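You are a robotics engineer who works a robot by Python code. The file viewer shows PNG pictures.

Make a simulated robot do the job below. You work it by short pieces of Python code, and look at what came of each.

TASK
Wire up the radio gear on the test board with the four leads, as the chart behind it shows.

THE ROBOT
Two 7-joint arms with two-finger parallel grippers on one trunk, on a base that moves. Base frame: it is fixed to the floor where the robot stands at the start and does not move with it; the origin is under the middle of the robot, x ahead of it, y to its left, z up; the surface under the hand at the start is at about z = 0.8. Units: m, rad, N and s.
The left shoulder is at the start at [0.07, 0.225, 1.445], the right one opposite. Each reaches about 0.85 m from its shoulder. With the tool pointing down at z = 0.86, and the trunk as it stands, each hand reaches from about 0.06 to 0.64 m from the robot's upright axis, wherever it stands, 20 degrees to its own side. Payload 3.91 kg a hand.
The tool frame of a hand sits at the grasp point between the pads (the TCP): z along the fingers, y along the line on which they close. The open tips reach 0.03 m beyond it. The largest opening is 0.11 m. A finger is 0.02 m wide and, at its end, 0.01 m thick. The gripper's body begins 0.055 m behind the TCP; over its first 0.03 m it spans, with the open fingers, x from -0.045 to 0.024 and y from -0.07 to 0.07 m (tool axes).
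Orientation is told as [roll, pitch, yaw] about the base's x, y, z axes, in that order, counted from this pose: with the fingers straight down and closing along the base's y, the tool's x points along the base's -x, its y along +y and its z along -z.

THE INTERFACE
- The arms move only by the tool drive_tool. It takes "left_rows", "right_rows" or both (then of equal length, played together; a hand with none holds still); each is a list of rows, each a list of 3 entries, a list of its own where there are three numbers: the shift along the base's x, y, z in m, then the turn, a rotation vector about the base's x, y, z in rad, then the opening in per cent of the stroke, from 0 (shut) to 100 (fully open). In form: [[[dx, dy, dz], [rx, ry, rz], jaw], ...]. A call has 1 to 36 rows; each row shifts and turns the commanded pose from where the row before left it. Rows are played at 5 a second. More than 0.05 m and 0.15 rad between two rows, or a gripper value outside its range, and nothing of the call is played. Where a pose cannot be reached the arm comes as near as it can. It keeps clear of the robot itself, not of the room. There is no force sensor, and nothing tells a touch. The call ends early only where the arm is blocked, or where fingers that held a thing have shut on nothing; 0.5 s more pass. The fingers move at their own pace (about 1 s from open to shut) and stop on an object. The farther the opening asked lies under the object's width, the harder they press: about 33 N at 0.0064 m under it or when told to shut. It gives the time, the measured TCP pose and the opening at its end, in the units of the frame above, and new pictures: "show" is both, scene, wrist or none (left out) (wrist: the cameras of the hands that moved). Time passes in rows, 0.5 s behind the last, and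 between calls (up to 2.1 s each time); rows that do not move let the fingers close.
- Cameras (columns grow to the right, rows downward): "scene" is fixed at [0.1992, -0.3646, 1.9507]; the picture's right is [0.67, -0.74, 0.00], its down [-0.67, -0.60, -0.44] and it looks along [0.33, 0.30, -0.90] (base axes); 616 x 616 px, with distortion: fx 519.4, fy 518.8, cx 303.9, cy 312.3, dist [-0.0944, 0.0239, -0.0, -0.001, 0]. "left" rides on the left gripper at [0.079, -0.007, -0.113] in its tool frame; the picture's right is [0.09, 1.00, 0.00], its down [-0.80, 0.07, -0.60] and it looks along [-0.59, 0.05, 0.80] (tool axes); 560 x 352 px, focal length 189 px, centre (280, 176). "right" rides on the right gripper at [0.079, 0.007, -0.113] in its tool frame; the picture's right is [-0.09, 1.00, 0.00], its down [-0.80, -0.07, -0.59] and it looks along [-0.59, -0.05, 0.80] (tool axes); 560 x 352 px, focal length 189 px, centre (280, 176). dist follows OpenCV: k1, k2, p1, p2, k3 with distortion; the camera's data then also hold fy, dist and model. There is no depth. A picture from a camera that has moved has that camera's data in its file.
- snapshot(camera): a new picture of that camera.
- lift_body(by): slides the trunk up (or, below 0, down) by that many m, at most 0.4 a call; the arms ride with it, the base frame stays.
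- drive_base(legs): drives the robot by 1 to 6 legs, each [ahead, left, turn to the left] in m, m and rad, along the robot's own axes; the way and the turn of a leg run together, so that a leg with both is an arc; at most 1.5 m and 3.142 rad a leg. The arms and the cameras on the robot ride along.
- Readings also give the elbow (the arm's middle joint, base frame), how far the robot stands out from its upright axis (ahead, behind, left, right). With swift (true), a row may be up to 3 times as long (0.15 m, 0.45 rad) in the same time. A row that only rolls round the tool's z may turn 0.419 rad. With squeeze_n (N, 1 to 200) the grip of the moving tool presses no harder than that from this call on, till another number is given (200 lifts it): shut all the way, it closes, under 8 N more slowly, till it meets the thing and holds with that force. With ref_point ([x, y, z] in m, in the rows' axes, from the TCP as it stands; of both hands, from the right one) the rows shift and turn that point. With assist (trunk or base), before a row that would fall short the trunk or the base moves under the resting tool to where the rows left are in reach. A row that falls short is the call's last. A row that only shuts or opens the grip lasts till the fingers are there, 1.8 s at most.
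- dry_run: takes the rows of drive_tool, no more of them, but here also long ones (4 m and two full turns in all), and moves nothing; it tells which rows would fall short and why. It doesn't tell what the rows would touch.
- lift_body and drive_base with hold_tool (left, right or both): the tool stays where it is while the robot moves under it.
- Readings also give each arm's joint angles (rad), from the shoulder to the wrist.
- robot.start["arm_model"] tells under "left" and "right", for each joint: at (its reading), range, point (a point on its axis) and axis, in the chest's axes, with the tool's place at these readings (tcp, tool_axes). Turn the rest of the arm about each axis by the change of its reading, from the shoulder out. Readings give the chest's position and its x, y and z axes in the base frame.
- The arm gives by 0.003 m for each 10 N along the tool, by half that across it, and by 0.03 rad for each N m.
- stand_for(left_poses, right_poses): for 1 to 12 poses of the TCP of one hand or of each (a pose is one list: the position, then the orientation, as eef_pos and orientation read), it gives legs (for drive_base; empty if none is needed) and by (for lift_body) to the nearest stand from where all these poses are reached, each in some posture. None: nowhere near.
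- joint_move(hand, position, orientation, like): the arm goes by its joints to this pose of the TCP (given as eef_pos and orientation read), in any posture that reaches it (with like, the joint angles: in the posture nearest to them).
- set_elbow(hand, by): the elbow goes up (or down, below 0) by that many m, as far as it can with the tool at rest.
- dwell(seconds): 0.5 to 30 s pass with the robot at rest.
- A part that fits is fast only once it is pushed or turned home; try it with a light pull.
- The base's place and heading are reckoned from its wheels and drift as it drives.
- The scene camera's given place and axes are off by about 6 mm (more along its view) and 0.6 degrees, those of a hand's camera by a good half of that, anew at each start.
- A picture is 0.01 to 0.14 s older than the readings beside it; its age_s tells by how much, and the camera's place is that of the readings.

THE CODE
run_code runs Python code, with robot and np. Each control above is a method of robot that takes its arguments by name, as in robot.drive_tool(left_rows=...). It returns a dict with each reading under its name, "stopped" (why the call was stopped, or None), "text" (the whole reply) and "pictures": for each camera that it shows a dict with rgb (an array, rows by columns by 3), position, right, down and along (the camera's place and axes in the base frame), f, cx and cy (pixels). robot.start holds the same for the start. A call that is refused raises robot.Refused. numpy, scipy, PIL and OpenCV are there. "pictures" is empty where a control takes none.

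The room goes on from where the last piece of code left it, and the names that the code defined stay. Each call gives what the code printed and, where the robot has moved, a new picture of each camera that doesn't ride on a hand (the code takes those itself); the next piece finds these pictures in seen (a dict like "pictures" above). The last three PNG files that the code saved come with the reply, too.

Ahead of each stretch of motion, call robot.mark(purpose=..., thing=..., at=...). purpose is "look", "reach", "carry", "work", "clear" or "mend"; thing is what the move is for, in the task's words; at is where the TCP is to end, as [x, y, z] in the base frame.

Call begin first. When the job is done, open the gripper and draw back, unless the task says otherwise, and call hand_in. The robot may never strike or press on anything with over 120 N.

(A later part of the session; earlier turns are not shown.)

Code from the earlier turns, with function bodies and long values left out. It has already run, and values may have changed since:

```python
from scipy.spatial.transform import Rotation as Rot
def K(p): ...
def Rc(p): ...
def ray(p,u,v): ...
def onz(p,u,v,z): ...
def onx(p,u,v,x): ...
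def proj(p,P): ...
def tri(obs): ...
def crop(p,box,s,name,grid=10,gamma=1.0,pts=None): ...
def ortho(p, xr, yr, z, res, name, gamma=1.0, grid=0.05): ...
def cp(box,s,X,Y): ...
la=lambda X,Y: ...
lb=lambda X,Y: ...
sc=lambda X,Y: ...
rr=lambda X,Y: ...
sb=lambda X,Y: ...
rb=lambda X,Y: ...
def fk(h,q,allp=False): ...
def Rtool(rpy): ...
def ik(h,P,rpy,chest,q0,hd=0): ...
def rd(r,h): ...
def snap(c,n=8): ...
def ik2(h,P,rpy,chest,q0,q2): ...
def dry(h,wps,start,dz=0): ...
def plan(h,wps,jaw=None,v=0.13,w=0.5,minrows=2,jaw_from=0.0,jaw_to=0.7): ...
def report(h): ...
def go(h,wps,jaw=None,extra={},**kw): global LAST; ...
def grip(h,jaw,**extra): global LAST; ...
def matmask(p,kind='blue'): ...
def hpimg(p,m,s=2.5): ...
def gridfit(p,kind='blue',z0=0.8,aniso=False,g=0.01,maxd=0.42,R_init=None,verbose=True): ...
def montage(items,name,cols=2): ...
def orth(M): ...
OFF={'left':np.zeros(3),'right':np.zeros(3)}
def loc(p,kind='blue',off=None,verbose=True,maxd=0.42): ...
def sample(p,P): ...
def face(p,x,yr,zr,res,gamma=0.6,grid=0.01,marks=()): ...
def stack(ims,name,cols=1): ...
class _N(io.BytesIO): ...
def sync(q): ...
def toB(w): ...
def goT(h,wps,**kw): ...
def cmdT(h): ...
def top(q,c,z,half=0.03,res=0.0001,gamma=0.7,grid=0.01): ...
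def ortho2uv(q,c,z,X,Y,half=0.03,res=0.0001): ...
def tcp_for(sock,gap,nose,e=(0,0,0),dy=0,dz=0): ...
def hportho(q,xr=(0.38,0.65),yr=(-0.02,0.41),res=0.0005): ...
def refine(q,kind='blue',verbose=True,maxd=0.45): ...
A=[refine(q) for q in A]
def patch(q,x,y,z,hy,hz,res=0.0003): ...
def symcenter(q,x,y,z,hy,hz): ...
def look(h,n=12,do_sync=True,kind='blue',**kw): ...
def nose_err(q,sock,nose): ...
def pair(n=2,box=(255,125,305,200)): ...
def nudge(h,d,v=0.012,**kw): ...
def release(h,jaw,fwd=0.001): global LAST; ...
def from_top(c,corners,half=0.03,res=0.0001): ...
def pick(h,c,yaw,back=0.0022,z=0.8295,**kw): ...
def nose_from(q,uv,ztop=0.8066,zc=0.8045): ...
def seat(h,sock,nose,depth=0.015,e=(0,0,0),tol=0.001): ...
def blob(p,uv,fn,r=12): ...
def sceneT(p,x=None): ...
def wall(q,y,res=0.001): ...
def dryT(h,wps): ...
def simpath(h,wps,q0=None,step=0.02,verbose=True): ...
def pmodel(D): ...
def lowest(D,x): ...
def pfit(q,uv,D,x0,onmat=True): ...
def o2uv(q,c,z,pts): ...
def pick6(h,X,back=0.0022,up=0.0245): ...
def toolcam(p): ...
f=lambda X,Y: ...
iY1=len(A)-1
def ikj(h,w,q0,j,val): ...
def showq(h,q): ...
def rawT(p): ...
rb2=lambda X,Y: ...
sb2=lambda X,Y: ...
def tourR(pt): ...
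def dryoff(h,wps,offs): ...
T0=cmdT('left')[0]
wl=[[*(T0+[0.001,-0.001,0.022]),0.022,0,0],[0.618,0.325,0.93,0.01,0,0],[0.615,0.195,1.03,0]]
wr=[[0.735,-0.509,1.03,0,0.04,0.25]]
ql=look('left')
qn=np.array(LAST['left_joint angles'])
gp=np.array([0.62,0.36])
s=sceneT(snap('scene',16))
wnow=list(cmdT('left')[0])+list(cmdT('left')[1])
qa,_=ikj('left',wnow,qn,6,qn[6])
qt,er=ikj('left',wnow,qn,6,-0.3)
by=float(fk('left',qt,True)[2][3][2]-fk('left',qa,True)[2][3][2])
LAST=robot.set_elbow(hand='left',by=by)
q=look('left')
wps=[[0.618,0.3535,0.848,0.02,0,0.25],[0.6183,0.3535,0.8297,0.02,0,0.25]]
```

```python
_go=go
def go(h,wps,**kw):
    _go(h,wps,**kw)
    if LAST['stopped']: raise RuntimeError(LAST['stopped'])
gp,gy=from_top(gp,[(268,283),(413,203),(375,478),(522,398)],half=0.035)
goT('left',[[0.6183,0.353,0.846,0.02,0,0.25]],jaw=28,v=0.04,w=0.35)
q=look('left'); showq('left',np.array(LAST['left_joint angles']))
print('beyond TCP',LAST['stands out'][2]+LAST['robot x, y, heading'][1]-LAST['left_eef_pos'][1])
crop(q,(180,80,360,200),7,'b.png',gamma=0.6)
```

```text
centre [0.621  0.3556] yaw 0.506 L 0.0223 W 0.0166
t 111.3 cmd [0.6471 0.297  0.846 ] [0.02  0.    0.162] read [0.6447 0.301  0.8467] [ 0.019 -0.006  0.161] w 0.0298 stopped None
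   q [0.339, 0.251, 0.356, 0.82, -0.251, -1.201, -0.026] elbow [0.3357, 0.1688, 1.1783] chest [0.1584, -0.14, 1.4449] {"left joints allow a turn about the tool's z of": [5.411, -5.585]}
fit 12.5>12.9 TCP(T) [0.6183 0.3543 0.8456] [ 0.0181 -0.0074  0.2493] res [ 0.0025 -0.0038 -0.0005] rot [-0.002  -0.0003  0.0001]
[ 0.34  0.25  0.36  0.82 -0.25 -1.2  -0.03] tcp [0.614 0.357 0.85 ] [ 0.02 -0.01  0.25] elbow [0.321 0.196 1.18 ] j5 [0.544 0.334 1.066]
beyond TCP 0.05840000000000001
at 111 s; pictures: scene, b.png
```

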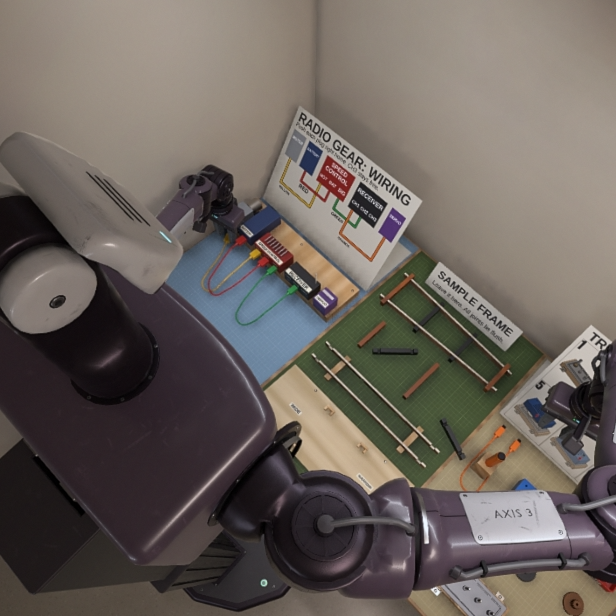

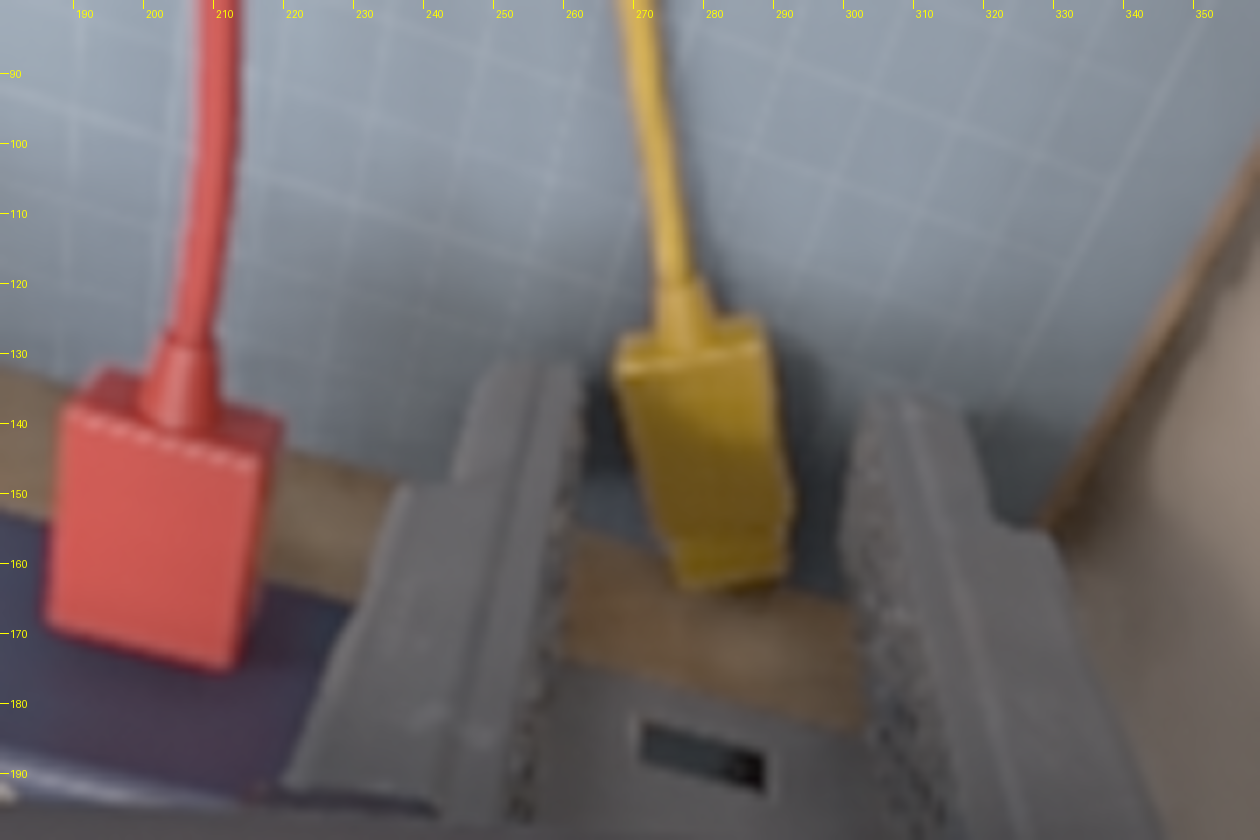

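```python
goT('left',[[0.6186,0.3538,0.8298,0.015,0,0.31]],v=0.04,w=0.35)
grip('left',0); qg=look('left'); showq('left',np.array(LAST['left_joint angles']))
stack([crop(a,(255,125,305,200),10,_N(),gamma=0.5) for a in (A[iY1+1],qg)],'b.png',2)
```

```text
t 112.3 cmd [0.6474 0.2977 0.8298] [0.015 0.    0.221] read [0.6441 0.3007 0.8314] [0.017 0.004 0.223] w 0.0298 stopped None
   q [0.379, 0.257, 0.346, 0.721, -0.204, -1.154, -0.007] elbow [0.3467, 0.1681, 1.1851] chest [0.1586, -0.1399, 1.4449] {"left joints allow a turn about the tool's z of": [5.411, -5.585]}
t 113.4 cmd [0.6474 0.2977 0.8298] [0.015 0.    0.221] read [0.6441 0.3009 0.8315] [0.018 0.004 0.223] w 0.0158 stopped None
   q [0.38, 0.258, 0.344, 0.717, -0.204, -1.154, -0.007] elbow [0.3479, 0.1684, 1.1843] chest [0.1584, -0.14, 1.4449] {"left joints allow a turn about the tool's z of": [5.411, -5.585]}
fit 11.3>13.3 TCP(T) [0.6178 0.3541 0.8304] [0.0159 0.0045 0.3124] res [ 0.0022 -0.0025 -0.0008] rot [-0.0015  0.0014  0.0013]
[ 0.38  0.26  0.34  0.72 -0.2  -1.15 -0.01] tcp [0.613 0.357 0.835] [ 0.01 -0.    0.31] elbow [0.332 0.199 1.185] j5 [0.548 0.333 1.055]
at 113 s; pictures: scene, b.png
```

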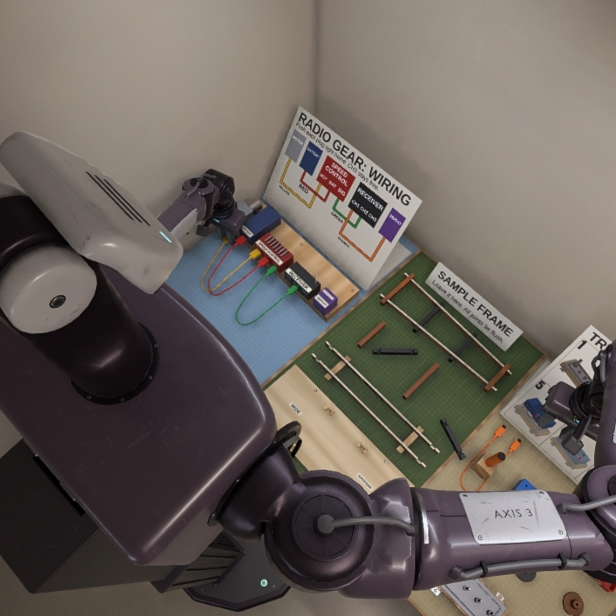

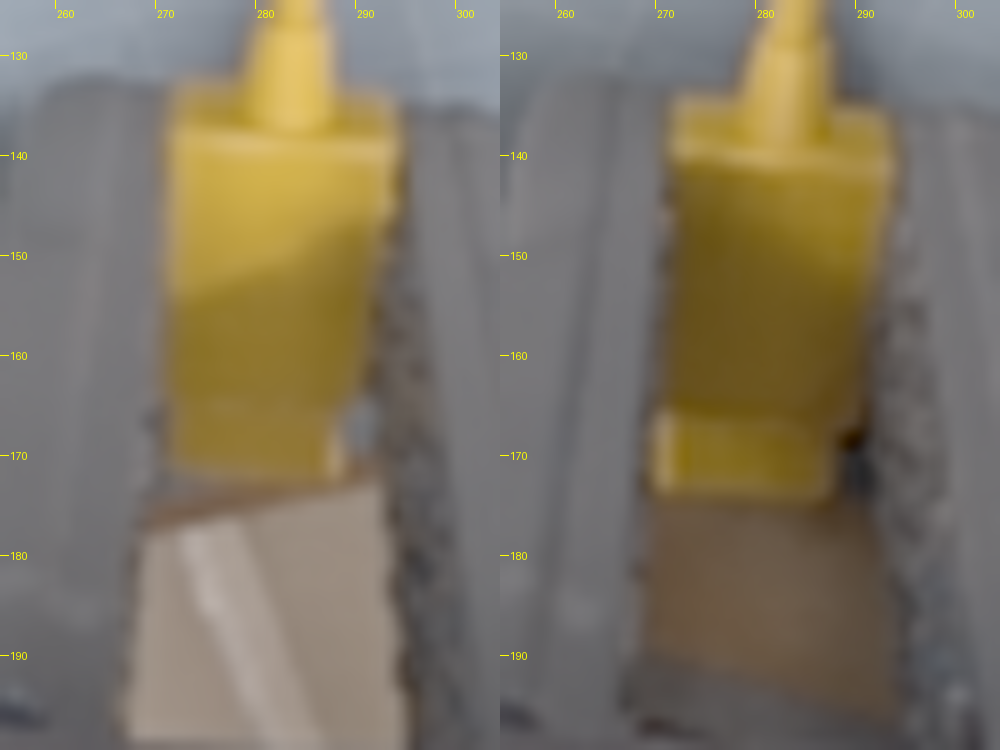

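```python
NOSE=nose_from(qg,(279.1,174.1),0.8086,0.8051); EE=(0.024,0,0)
t=tcp_for('MOTOR',0.004,NOSE,EE,dy=-0.0005,dz=0.0005)
robot.mark(purpose='mend',thing='yellow lead plug back into MOTOR',at=toB(tcp_for('MOTOR',-0.008,NOSE,EE)[:3]))
goT('left',[[0.610,0.353,0.84,0.02,0,0.22],[0.609,0.357,0.86,0.024,0,0.05],t],v=0.04,w=0.35)
q=look('left'); nose_err(q,'MOTOR',NOSE); showq('left',np.array(LAST['left_joint angles'])); pair(2)
```

```text
nose in tool [-0.0238  0.0007  0.0252]
t 115.1 cmd [0.6415 0.304  0.8681] [ 0.024  0.    -0.088] read [0.6409 0.3078 0.8674] [ 0.025  0.002 -0.086] w 0.0158 stopped None
   q [0.297, 0.276, 0.365, 0.923, -0.4, -1.265, -0.136] elbow [0.3223, 0.1751, 1.1759] chest [0.1584, -0.1399, 1.4449] {"left joints allow a turn about the tool's z of": [5.061, -5.934]}
fit 10.8>10.9 TCP(T) [0.6129 0.3605 0.8674] [0.0245 0.0041 0.0017] res [ 0.002  -0.0025  0.0004] rot [-0.0013  0.0027  0.0002]
nose - mouth (mm) [-3.4  0.6 -0.3]
[ 0.3   0.28  0.36  0.92 -0.4  -1.26 -0.14] tcp [0.608 0.363 0.872] [ 0.03 -0.01  0.  ] elbow [0.309 0.202 1.177] j5 [0.536 0.348 1.084]
at 115 s; pictures: scene, b.png
```

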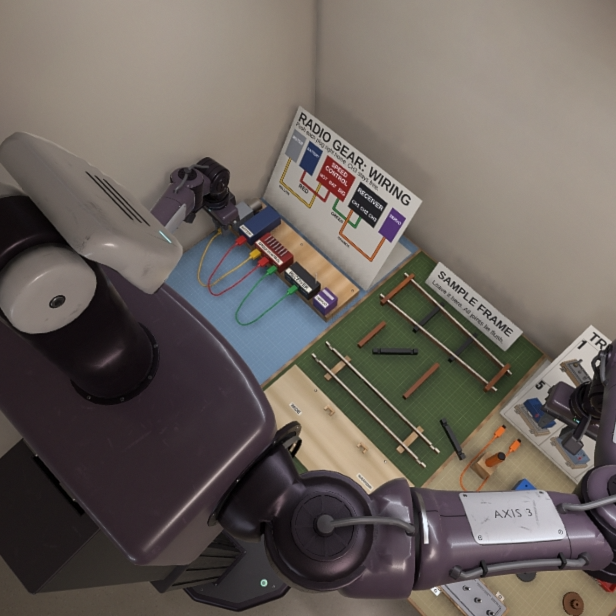

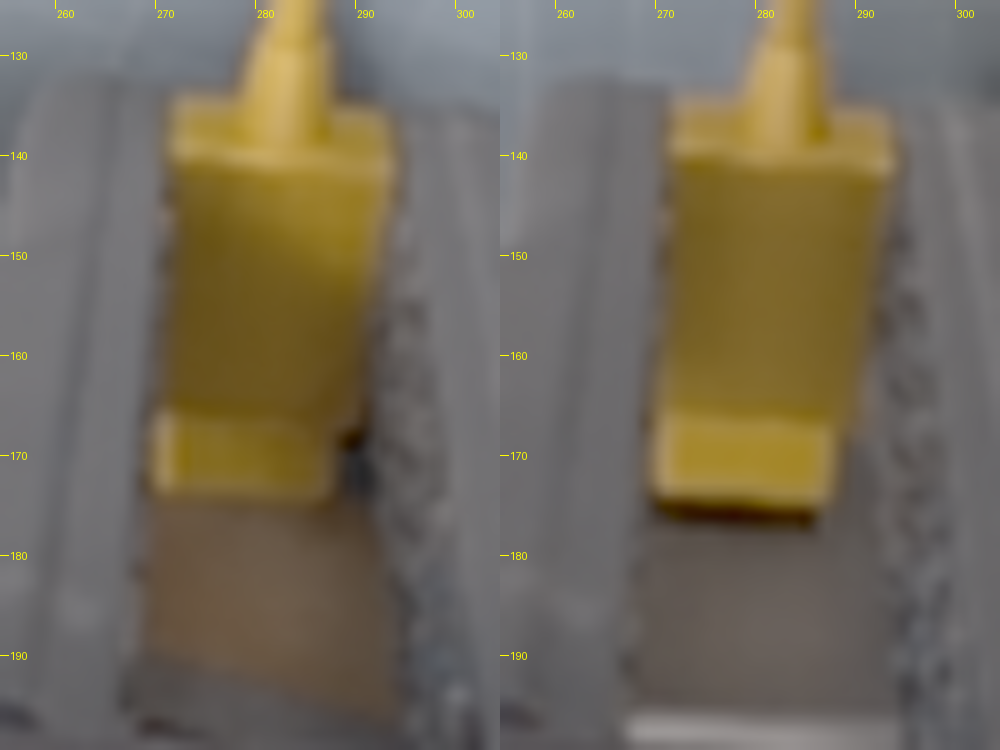

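```python
NOSE=nose_from(qg,(278.8,174.1),0.8086,0.8051)
e=seat('left','MOTOR',NOSE,0.015,EE)
if e[0]>0.0073:
    goT('left',[tcp_for('MOTOR',-0.0063,NOSE,EE)],v=0.02)
    q=look('left',do_sync=False); e=nose_err(q,'MOTOR',NOSE)
pair(3)
```

```text
nose in tool [-0.0238  0.0005  0.0252]
t 115.8 cmd [0.6448 0.3044 0.8677] [ 0.024  0.    -0.089] read [0.6417 0.3062 0.8683] [ 0.028 -0.011 -0.087] w 0.0158 stopped None
   q [0.295, 0.274, 0.365, 0.93, -0.4, -1.257, -0.134] elbow [0.3219, 0.1733, 1.1754] chest [0.1582, -0.14, 1.4449] {"left joints allow a turn about the tool's z of": [5.061, -5.934]}
fit 10.8>11.1 TCP(T) [0.6151 0.3593 0.8679] [ 0.0257 -0.0071  0.002 ] res [ 0.0024 -0.0028 -0.0001] rot [-0.0021  0.0031  0.    ]
nose - mouth (mm) [-0.9 -0.8  0.4]
t 117.7 cmd [0.6605 0.303  0.8677] [ 0.024  0.    -0.088] read [0.6524 0.3059 0.8685] [ 0.022  0.012 -0.09 ] w 0.0158 stopped None
   q [0.367, 0.291, 0.33, 0.831, -0.375, -1.255, -0.147] elbow [0.3417, 0.1772, 1.1863] chest [0.1558, -0.1408, 1.4434] {"left joints allow a turn about the tool's z of": [5.061, -5.934]}
fit 11.2>11.4 TCP(T) [0.6245 0.3603 0.8684] [ 0.02    0.0158 -0.0014] res [ 0.0016 -0.0023 -0.0003] rot [-0.0018  0.003  -0.0001]
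nose - mouth (mm) [ 8.  -0.1  0.4]
t 118.6 cmd [0.6519 0.3038 0.8677] [ 0.024  0.    -0.088] read [0.6524 0.3052 0.869 ] [ 0.024 -0.003 -0.091] w 0.0157 stopped None
   q [0.332, 0.283, 0.349, 0.883, -0.391, -1.251, -0.141] elbow [0.3329, 0.1735, 1.1823] chest [0.16, -0.1405, 1.4445] {"left joints allow a turn about the tool's z of": [5.061, -5.934]}
fit 11.4>11.5 TCP(T) [0.6241 0.3602 0.8681] [ 0.0232 -0.0009 -0.0023] res [ 0.0012 -0.0017 -0.0001] rot [-0.0019  0.0037  0.0001]
nose - mouth (mm) [ 8.  -0.1  0.5]
at 119 s; pictures: scene, b.png
```

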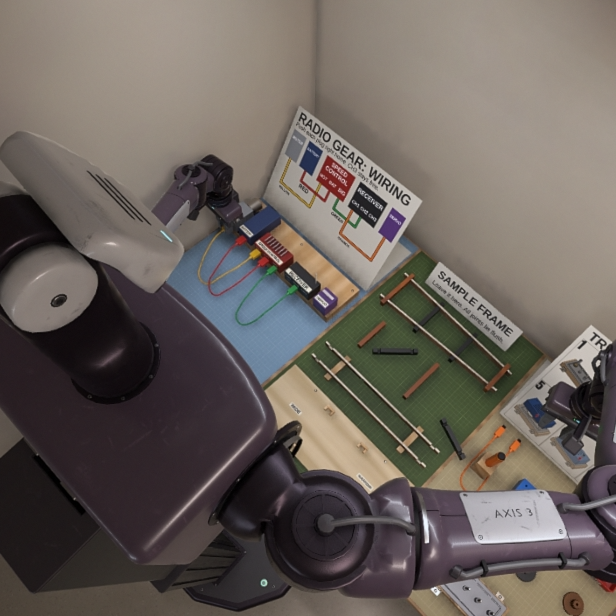

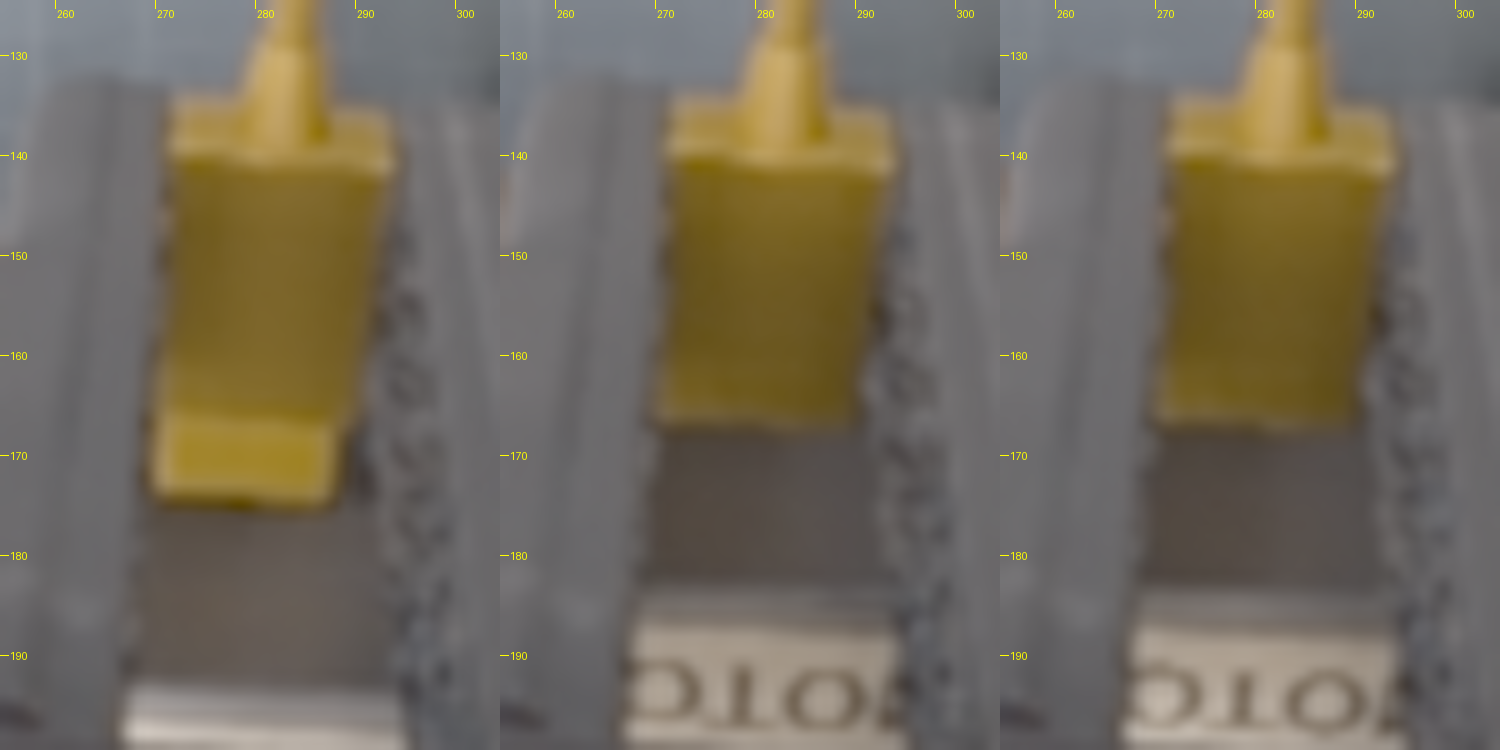

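```python
T0=cmdT('left')[0]
robot.mark(purpose='clear',thing='yellow lead plug in MOTOR',at=toB([0.60,0.19,1.03]))
release('left',24,fwd=0.0012)
T0=cmdT('left')[0]
wl=[[*(T0+[0,0,0.018]),0.024,0,0],[0.62,0.35,0.893,0.024,0,0],[0.615,0.26,0.895,0,-0.05,0]]
qe=simpath('left',wl); simpath('left',[[0.60,0.19,1.03,0,-0.4,0]],qe)
goT('left',wl[:2],v=0.05)
goT('left',wl[2:],v=0.11)
ql=look('left'); crop(ql,(60,40,460,220),3.6,'b.png',grid=20)
```

```text
w 0.0268
[0.624 0.36  0.886 0.024 0.    0.   ] [ 0.34  0.27  0.35  0.92 -0.4  -1.3  -0.13] 0.0 elbow [0.32 0.2  1.18] j5 [0.552 0.346 1.095]
[0.62  0.35  0.893 0.024 0.    0.   ] [ 0.3   0.25  0.37  1.   -0.41 -1.34 -0.11] 0.0 elbow [0.31 0.19 1.17] j5 [0.547 0.337 1.1  ]
[ 0.615  0.26   0.895  0.    -0.05   0.   ] [ 0.15  0.1   0.3   1.26 -0.39 -1.38 -0.02] 0.0 elbow [0.27 0.15 1.15] j5 [0.531 0.259 1.096]
[ 0.6   0.19  1.03  0.   -0.4   0.  ] [-0.12 -0.15  0.35  1.95 -0.49 -1.41  0.03] 0.0 elbow [0.2  0.06 1.15] j5 [0.453 0.192 1.188]
t 120.8 cmd [0.6485 0.2938 0.893 ] [ 0.024  0.    -0.088] read [0.6472 0.2975 0.8938] [ 0.024 -0.003 -0.091] w 0.0268 stopped None
   q [0.281, 0.243, 0.393, 1.038, -0.431, -1.353, -0.113] elbow [0.3215, 0.1661, 1.1693] chest [0.1584, -0.1408, 1.4442] {"left joints allow a turn about the tool's z of": [5.061, -5.934]}
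t 122.5 cmd [0.6356 0.2046 0.895 ] [ 0.    -0.05  -0.088] read [0.6341 0.2071 0.8968] [-0.003 -0.046 -0.09 ] w 0.0268 stopped None
   q [0.133, 0.096, 0.321, 1.293, -0.407, -1.391, -0.017] elbow [0.2801, 0.1203, 1.1494] chest [0.1583, -0.1407, 1.4435] {"left joints allow a turn about the tool's z of": [4.538, -2.967]}
fit 10.6>10.8 TCP(T) [0.6152 0.2594 0.8961] [-0.002  -0.0446 -0.0013] res [ 0.0021 -0.0029 -0.0001] rot [-0.0008  0.0014  0.0004]
at 122 s; pictures: scene, b.png
```

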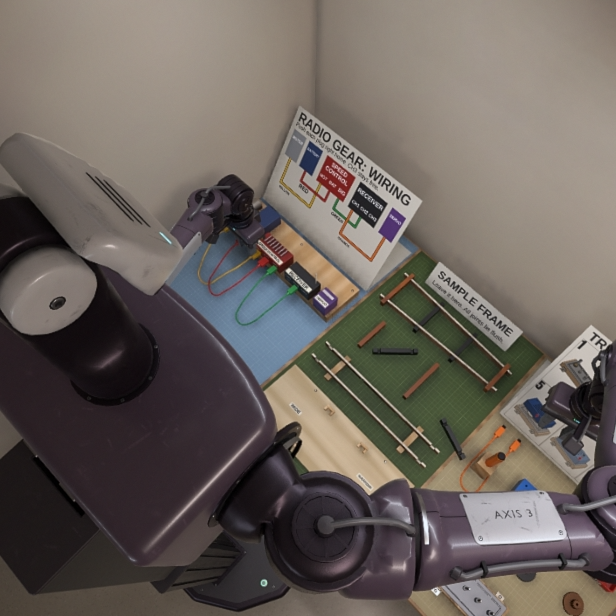

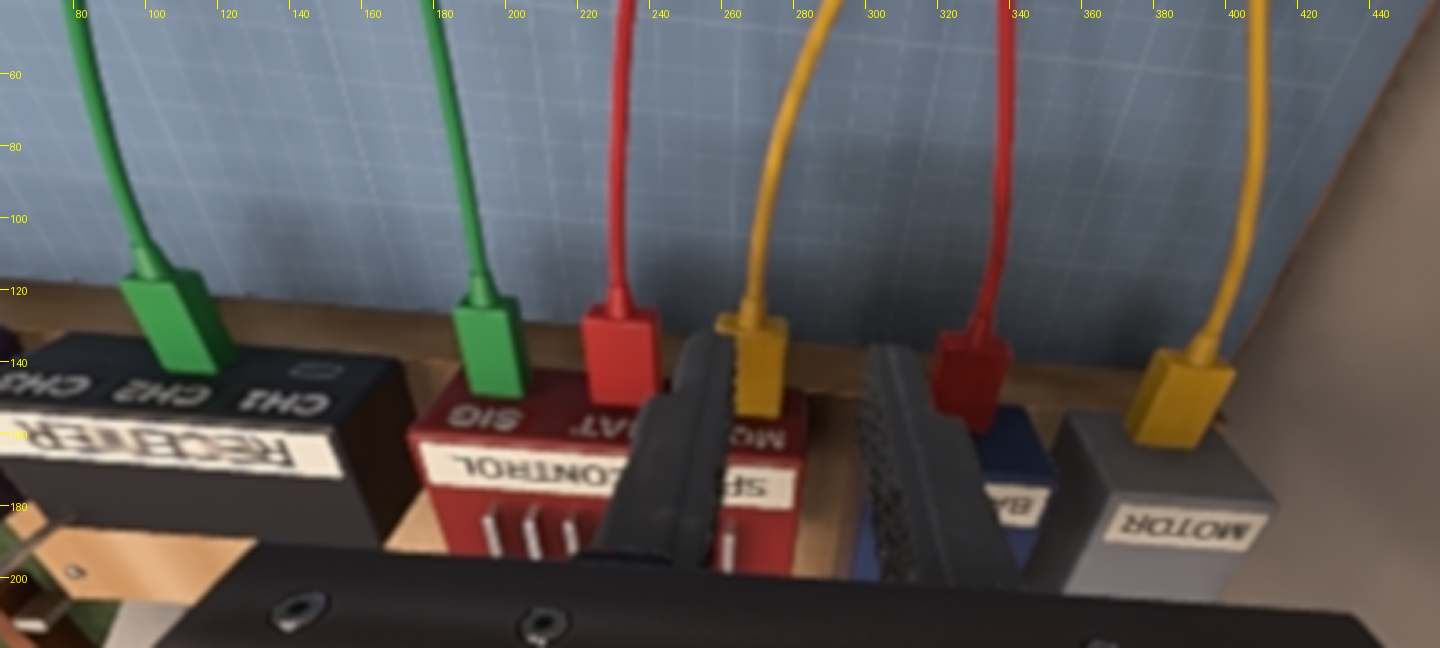

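```python
w=[0.625,0.195,1.03,0,-0.35,0]; simpath('left',[w])
goT('left',[w],v=0.13); showq('left',np.array(LAST['left_joint angles'])); print(LAST['stands out'])
robot.mark(purpose='reach',thing='orange lead plug',at=toB([0.739,-0.509,0.83]))
LAST=robot.lift_body(by=-0.09); print(LAST['text'])
for h in ('left','right'): sync(rawT(snap(h,1)))
pr=snap('right',16); q=rawT(pr); print(q['T'],cmdT('right'))
for k in ('tan','green'): qq=refine(loc(pr,kind=k,off=np.array([0.003,-0.001,0])),k)
crop(q,(0,0,560,260),2.5,'a.png',grid=20)
stack([top(x,(0.741,-0.495),0.809,half=0.04,res=0.00012) for x in (q,qq)],'b.png',2)
```

```text
[ 0.625  0.195  1.03   0.    -0.35   0.   ] [-0.02 -0.11  0.32  1.85 -0.46 -1.47  0.03] 0.0 elbow [0.23 0.08 1.14] j5 [0.487 0.197 1.19 ]
t 124.4 cmd [0.6398 0.139  1.03  ] [ 0.    -0.35  -0.089] read [0.6365 0.1424 1.0298] [ 0.009 -0.355 -0.088] w 0.0268 stopped None
   q [-0.038, -0.12, 0.34, 1.878, -0.464, -1.463, 0.019] elbow [0.2295, 0.0585, 1.1429] chest [0.1581, -0.141, 1.4435] {"left joints allow a turn about the tool's z of": [4.712, -2.443]}
[-0.04 -0.12  0.34  1.88 -0.46 -1.46  0.02] tcp [0.619 0.198 1.033] [ 0.01 -0.36 -0.  ] elbow [0.225 0.075 1.145] j5 [0.479 0.198 1.191]
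[0.584, 0.265, 0.343, 0.518]
time_s: 126.0
left_eef_pos: [0.6371, 0.1421, 0.9407]
left_orientation: [0.006, -0.356, -0.087]
left_width: 0.0268
left_joint angles: [-0.042, -0.124, 0.332, 1.88, -0.415, -1.461, -0.021]
left_elbow: [0.2266, 0.0531, 1.0566]
right_eef_pos: [0.6826, -0.5709, 0.94]
right_orientation: [0.0, 0.039, 0.162]
right_width: 0.0331
right_joint angles: [1.489, 0.867, -2.002, 1.086, -1.14, 0.178, 1.674]
right_elbow: [0.4279, -0.5809, 1.3299]
trunk travel left (down, up): [-0.85, 0.09]
robot x, y, heading: [0.1532, -0.1396, 0.002]
stands out: [0.584, 0.265, 0.342, 0.517]
chest position: [0.158, -0.1409, 1.3548]
chest axes: [[1.0, -0.0004, -0.0036], [0.0004, 1.0, 0.0011], [0.0036, -0.0011, 1.0]]
[ 0.73421789 -0.50895979  0.94035507] (array([ 0.73421789, -0.50895979,  0.94035507]), array([0.00126908, 0.04090603, 0.24755302]))
score [2.7 3.9] TCP(T) [ 0.7407 -0.5089  0.9415] [-0.0008  0.0144  0.2545] res [ 0.0095 -0.0009  0.0012] res2 [ 0.0103 -0.0005  0.0015] rot [ 0.0046 -0.0262  0.007 ]
fit 7.9>8.1 TCP(T) [ 0.7413 -0.509   0.942 ] [0.0008 0.0163 0.2526] res [ 0.0105 -0.0009  0.0019] rot [ 0.0002 -0.0236  0.0036]
score [ 8.5 10.1] TCP(T) [ 0.7343 -0.5086  0.941 ] [0.0018 0.0389 0.2501] res [ 0.0031 -0.0007  0.0006] res2 [ 0.0039 -0.0003  0.001 ] rot [ 0.001  -0.0018  0.0025]
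fit 17.4>17.4 TCP(T) [ 0.7342 -0.5087  0.9411] [0.0015 0.0385 0.2498] res [ 0.0034 -0.0005  0.0009] rot [ 0.0008 -0.0015  0.0008]
at 126 s; pictures: scene, a.png, b.png
```

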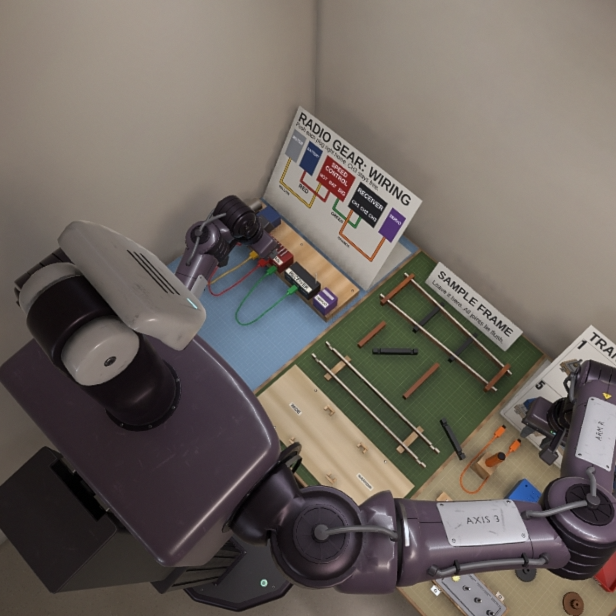

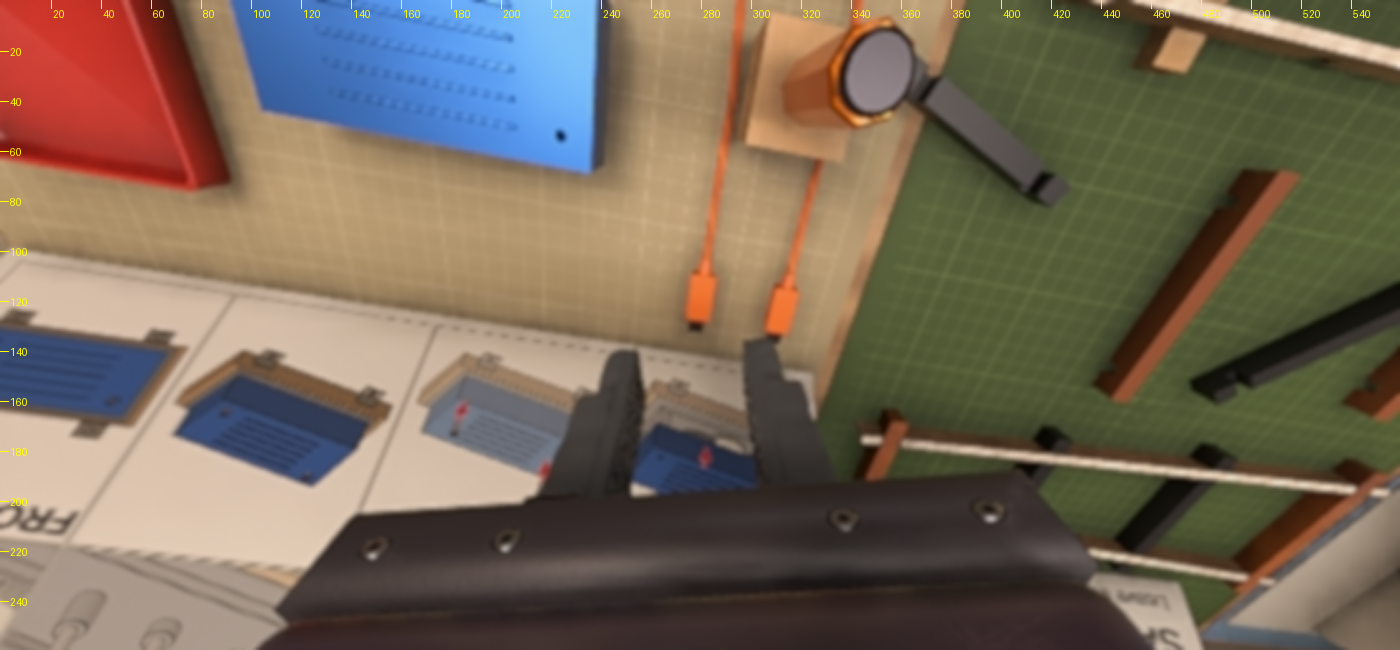

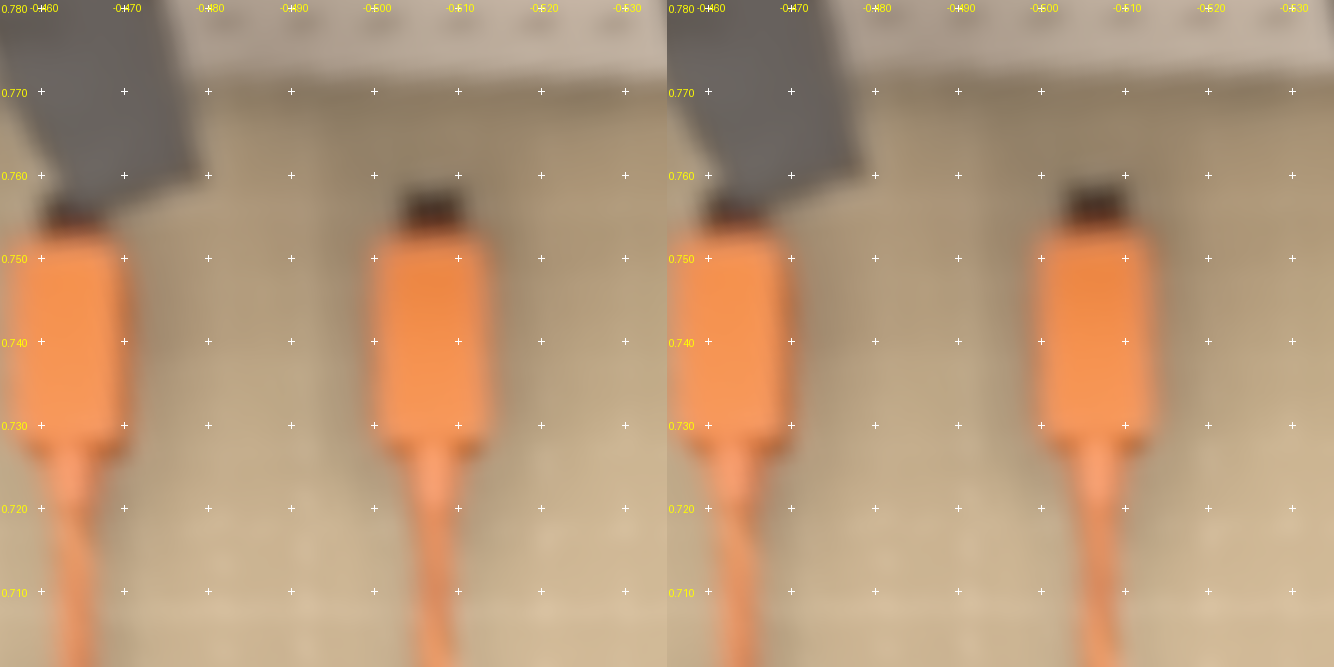

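```python
sync(qq); A.append(qq)
print('driver',onz(qq,*f(878,72),0.93))
gp=np.array([0.7408,-0.5066]); EG=(0,0.04,0.25)
Tg=np.r_[gp,0.8047]+Rot.from_euler('xyz',EG).apply([-0.003,0,0.0252])
print('camera box',Tg+Rtool(EG)@[0.087,0.008,-0.123])
w=[*(Tg+[0,0,0.018]),*EG]; simpath('right',[w,[*Tg,*EG]])
goT('right',[w],jaw=26,v=0.07)
q=look('right',kind='green')
crop(q,(0,0,560,260),2.5,'a.png',grid=20)
stack([top(q,gp,0.809),crop(q,(250,110,310,170),10,_N(),gamma=0.8)],'b.png',2)
s=sceneT(snap('scene')); crop(s,(450,370,616,520),6,'c.png',gamma=0.7)
```

```text
driver [ 0.64936447 -0.48325261  0.93      ]
camera box [ 0.65743058 -0.51963103  0.9563805 ]
[ 0.739 -0.507  0.848  0.     0.04   0.25 ] [ 1.25  0.63 -2.05  0.69 -0.96  0.31  1.62] 0.0 elbow [ 0.5  -0.48  1.27] j5 [ 0.742 -0.483  1.109]
[ 0.739 -0.507  0.83   0.     0.04   0.25 ] [ 1.2   0.57 -2.07  0.59 -0.93  0.36  1.62] 0.0 elbow [ 0.51 -0.47  1.25] j5 [ 0.741 -0.48   1.09 ]
t 129.0 cmd [ 0.6912 -0.5704  0.848 ] [0.    0.04  0.161] read [ 0.6856 -0.5673  0.8492] [0.002 0.041 0.16 ] w 0.0299 stopped None
   q [1.26, 0.693, -1.997, 0.791, -0.981, 0.239, 1.63] elbow [0.4522, -0.5434, 1.2717] chest [0.1581, -0.1408, 1.3548] {"right joints allow a turn about the tool's z of": [1.745, -4.887]}
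fit 22.5>22.5 TCP(T) [ 0.7371 -0.5051  0.8496] [0.0035 0.0399 0.2489] res [ 0.0038 -0.0009 -0.0002] rot [ 0.0016 -0.0011  0.0008]
at 129 s; pictures: scene, a.png, b.png, c.png
```

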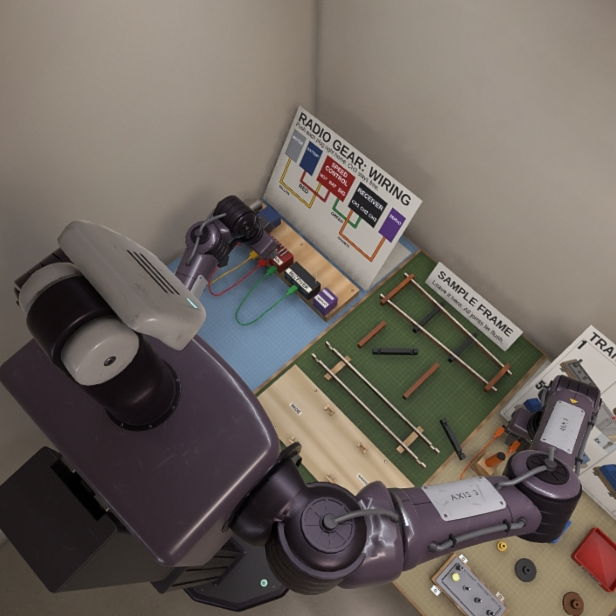

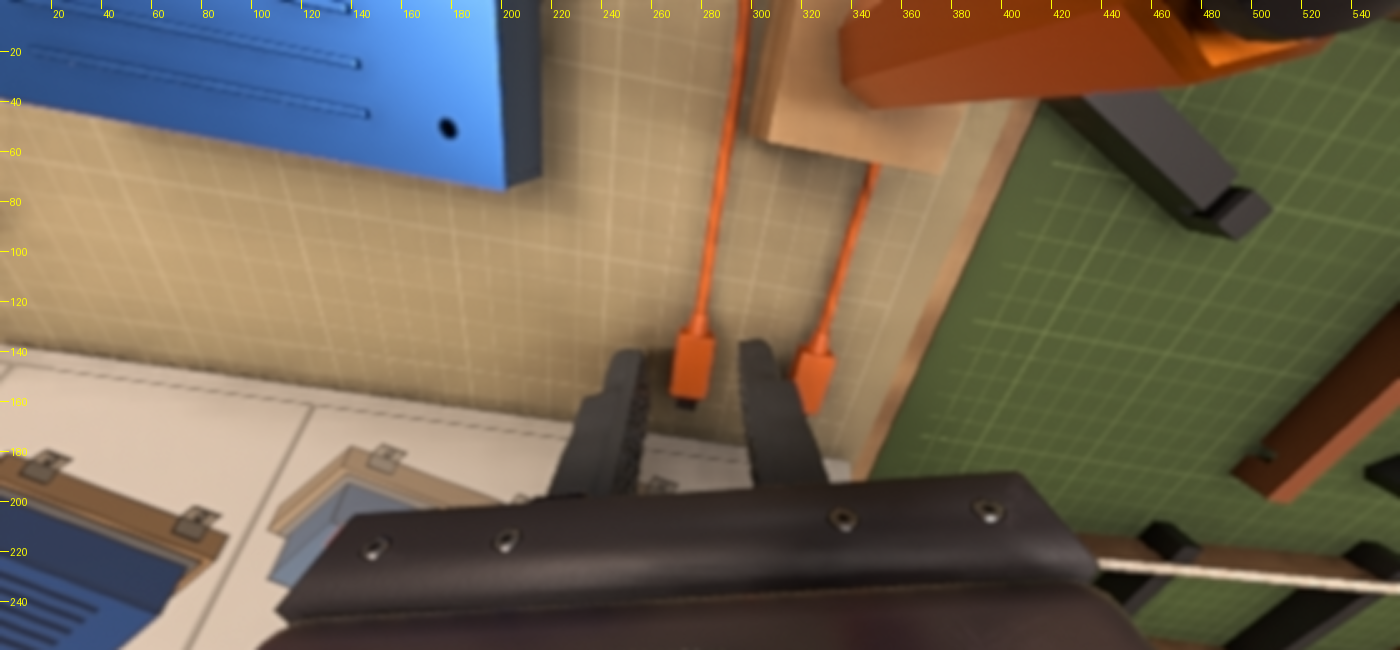

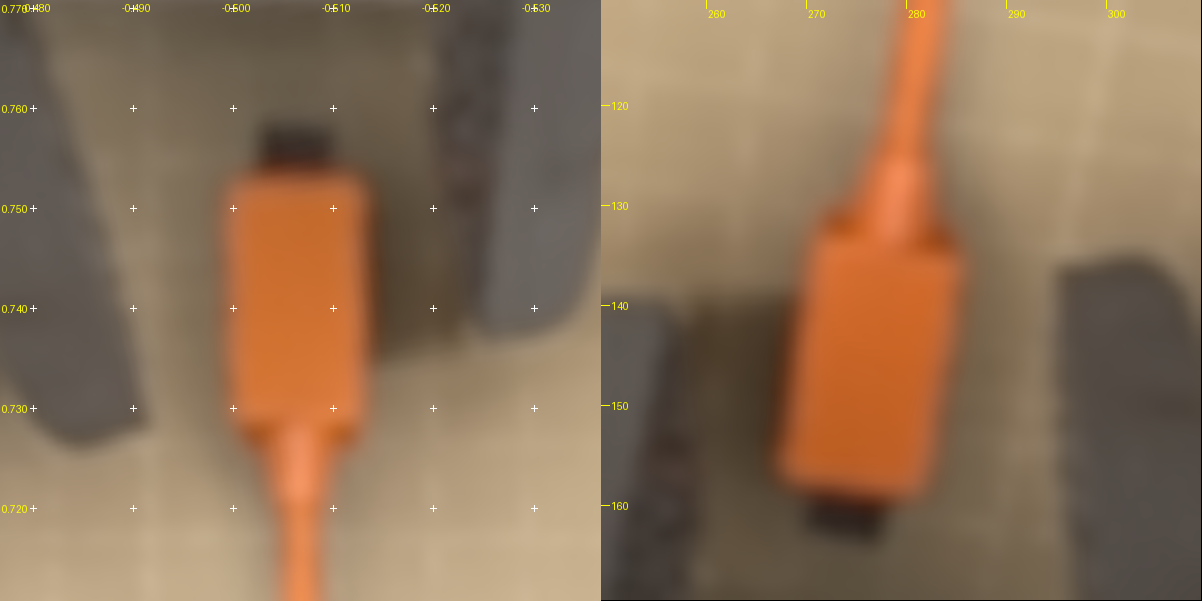

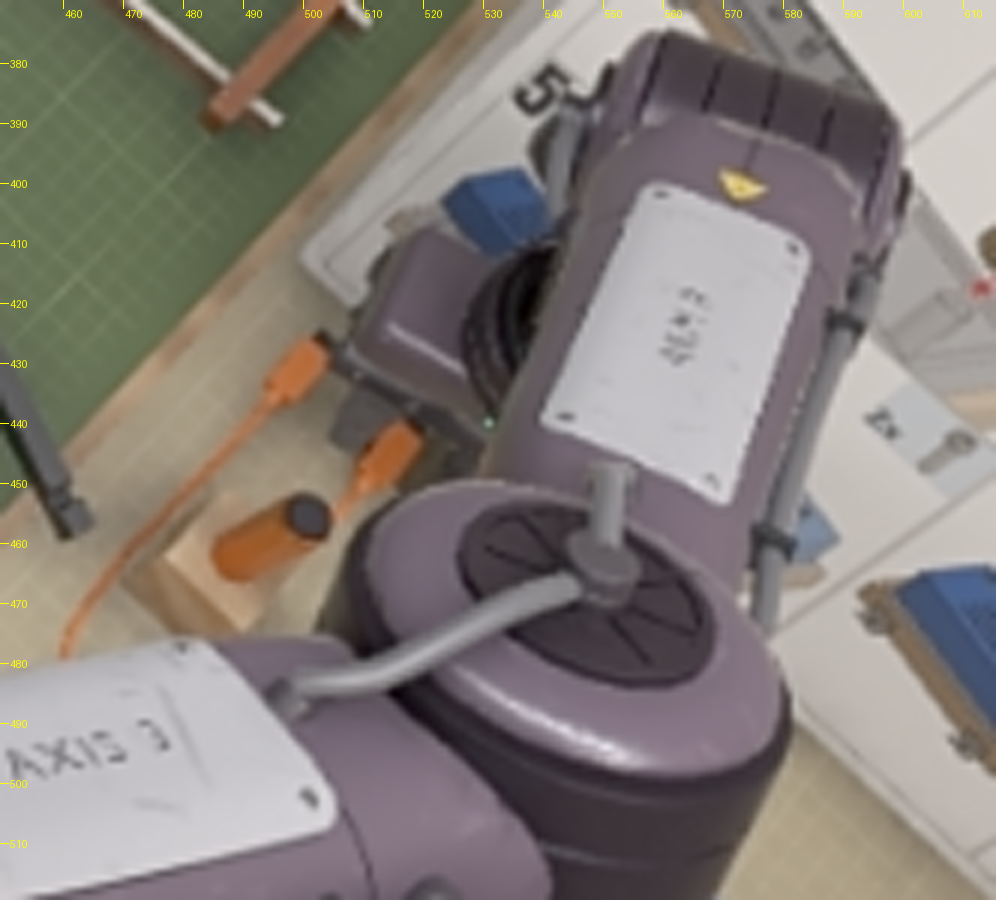

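```python
gp=np.array([0.741,-0.5064]); EG=(0,0.03,0.21)
Tg=np.r_[gp,0.8047]+Rot.from_euler('xyz',EG).apply([-0.0027,0,0.0247])
goT('right',[[*Tg,*EG]],v=0.04); grip('right',0)
qg=look('right',kind='green')
stack([top(qg,gp,0.809),crop(qg,(252,125,302,200),10,_N(),gamma=0.7)],'b.png',2)
crop(qg,(0,0,560,260),2.5,'a.png',grid=20)
```

```text
t 130.0 cmd [ 0.6914 -0.5701  0.8295] [-0.     0.03   0.121] read [ 0.6878 -0.5687  0.8297] [-0.003  0.029  0.128] w 0.0299 stopped None
   q [1.203, 0.644, -1.988, 0.693, -0.939, 0.26, 1.639] elbow [0.453, -0.5309, 1.2552] chest [0.1563, -0.1407, 1.3556] {"right joints allow a turn about the tool's z of": [5.934, -5.061]}
t 131.0 cmd [ 0.6914 -0.5701  0.8295] [-0.     0.03   0.121] read [ 0.6885 -0.569   0.8302] [0.001 0.027 0.119] w 0.0116 stopped None
   q [1.201, 0.642, -1.984, 0.686, -0.941, 0.264, 1.644] elbow [0.453, -0.5309, 1.2552] chest [0.1563, -0.1406, 1.3555] {"right joints allow a turn about the tool's z of": [5.934, -5.061]}
fit 24.2>24.3 TCP(T) [ 0.7401 -0.5065  0.8304] [0.0008 0.0255 0.2088] res [ 0.0044 -0.0015  0.    ] rot [ 0.0003 -0.0003  0.0013]
at 131 s; pictures: scene, b.png, a.png
```

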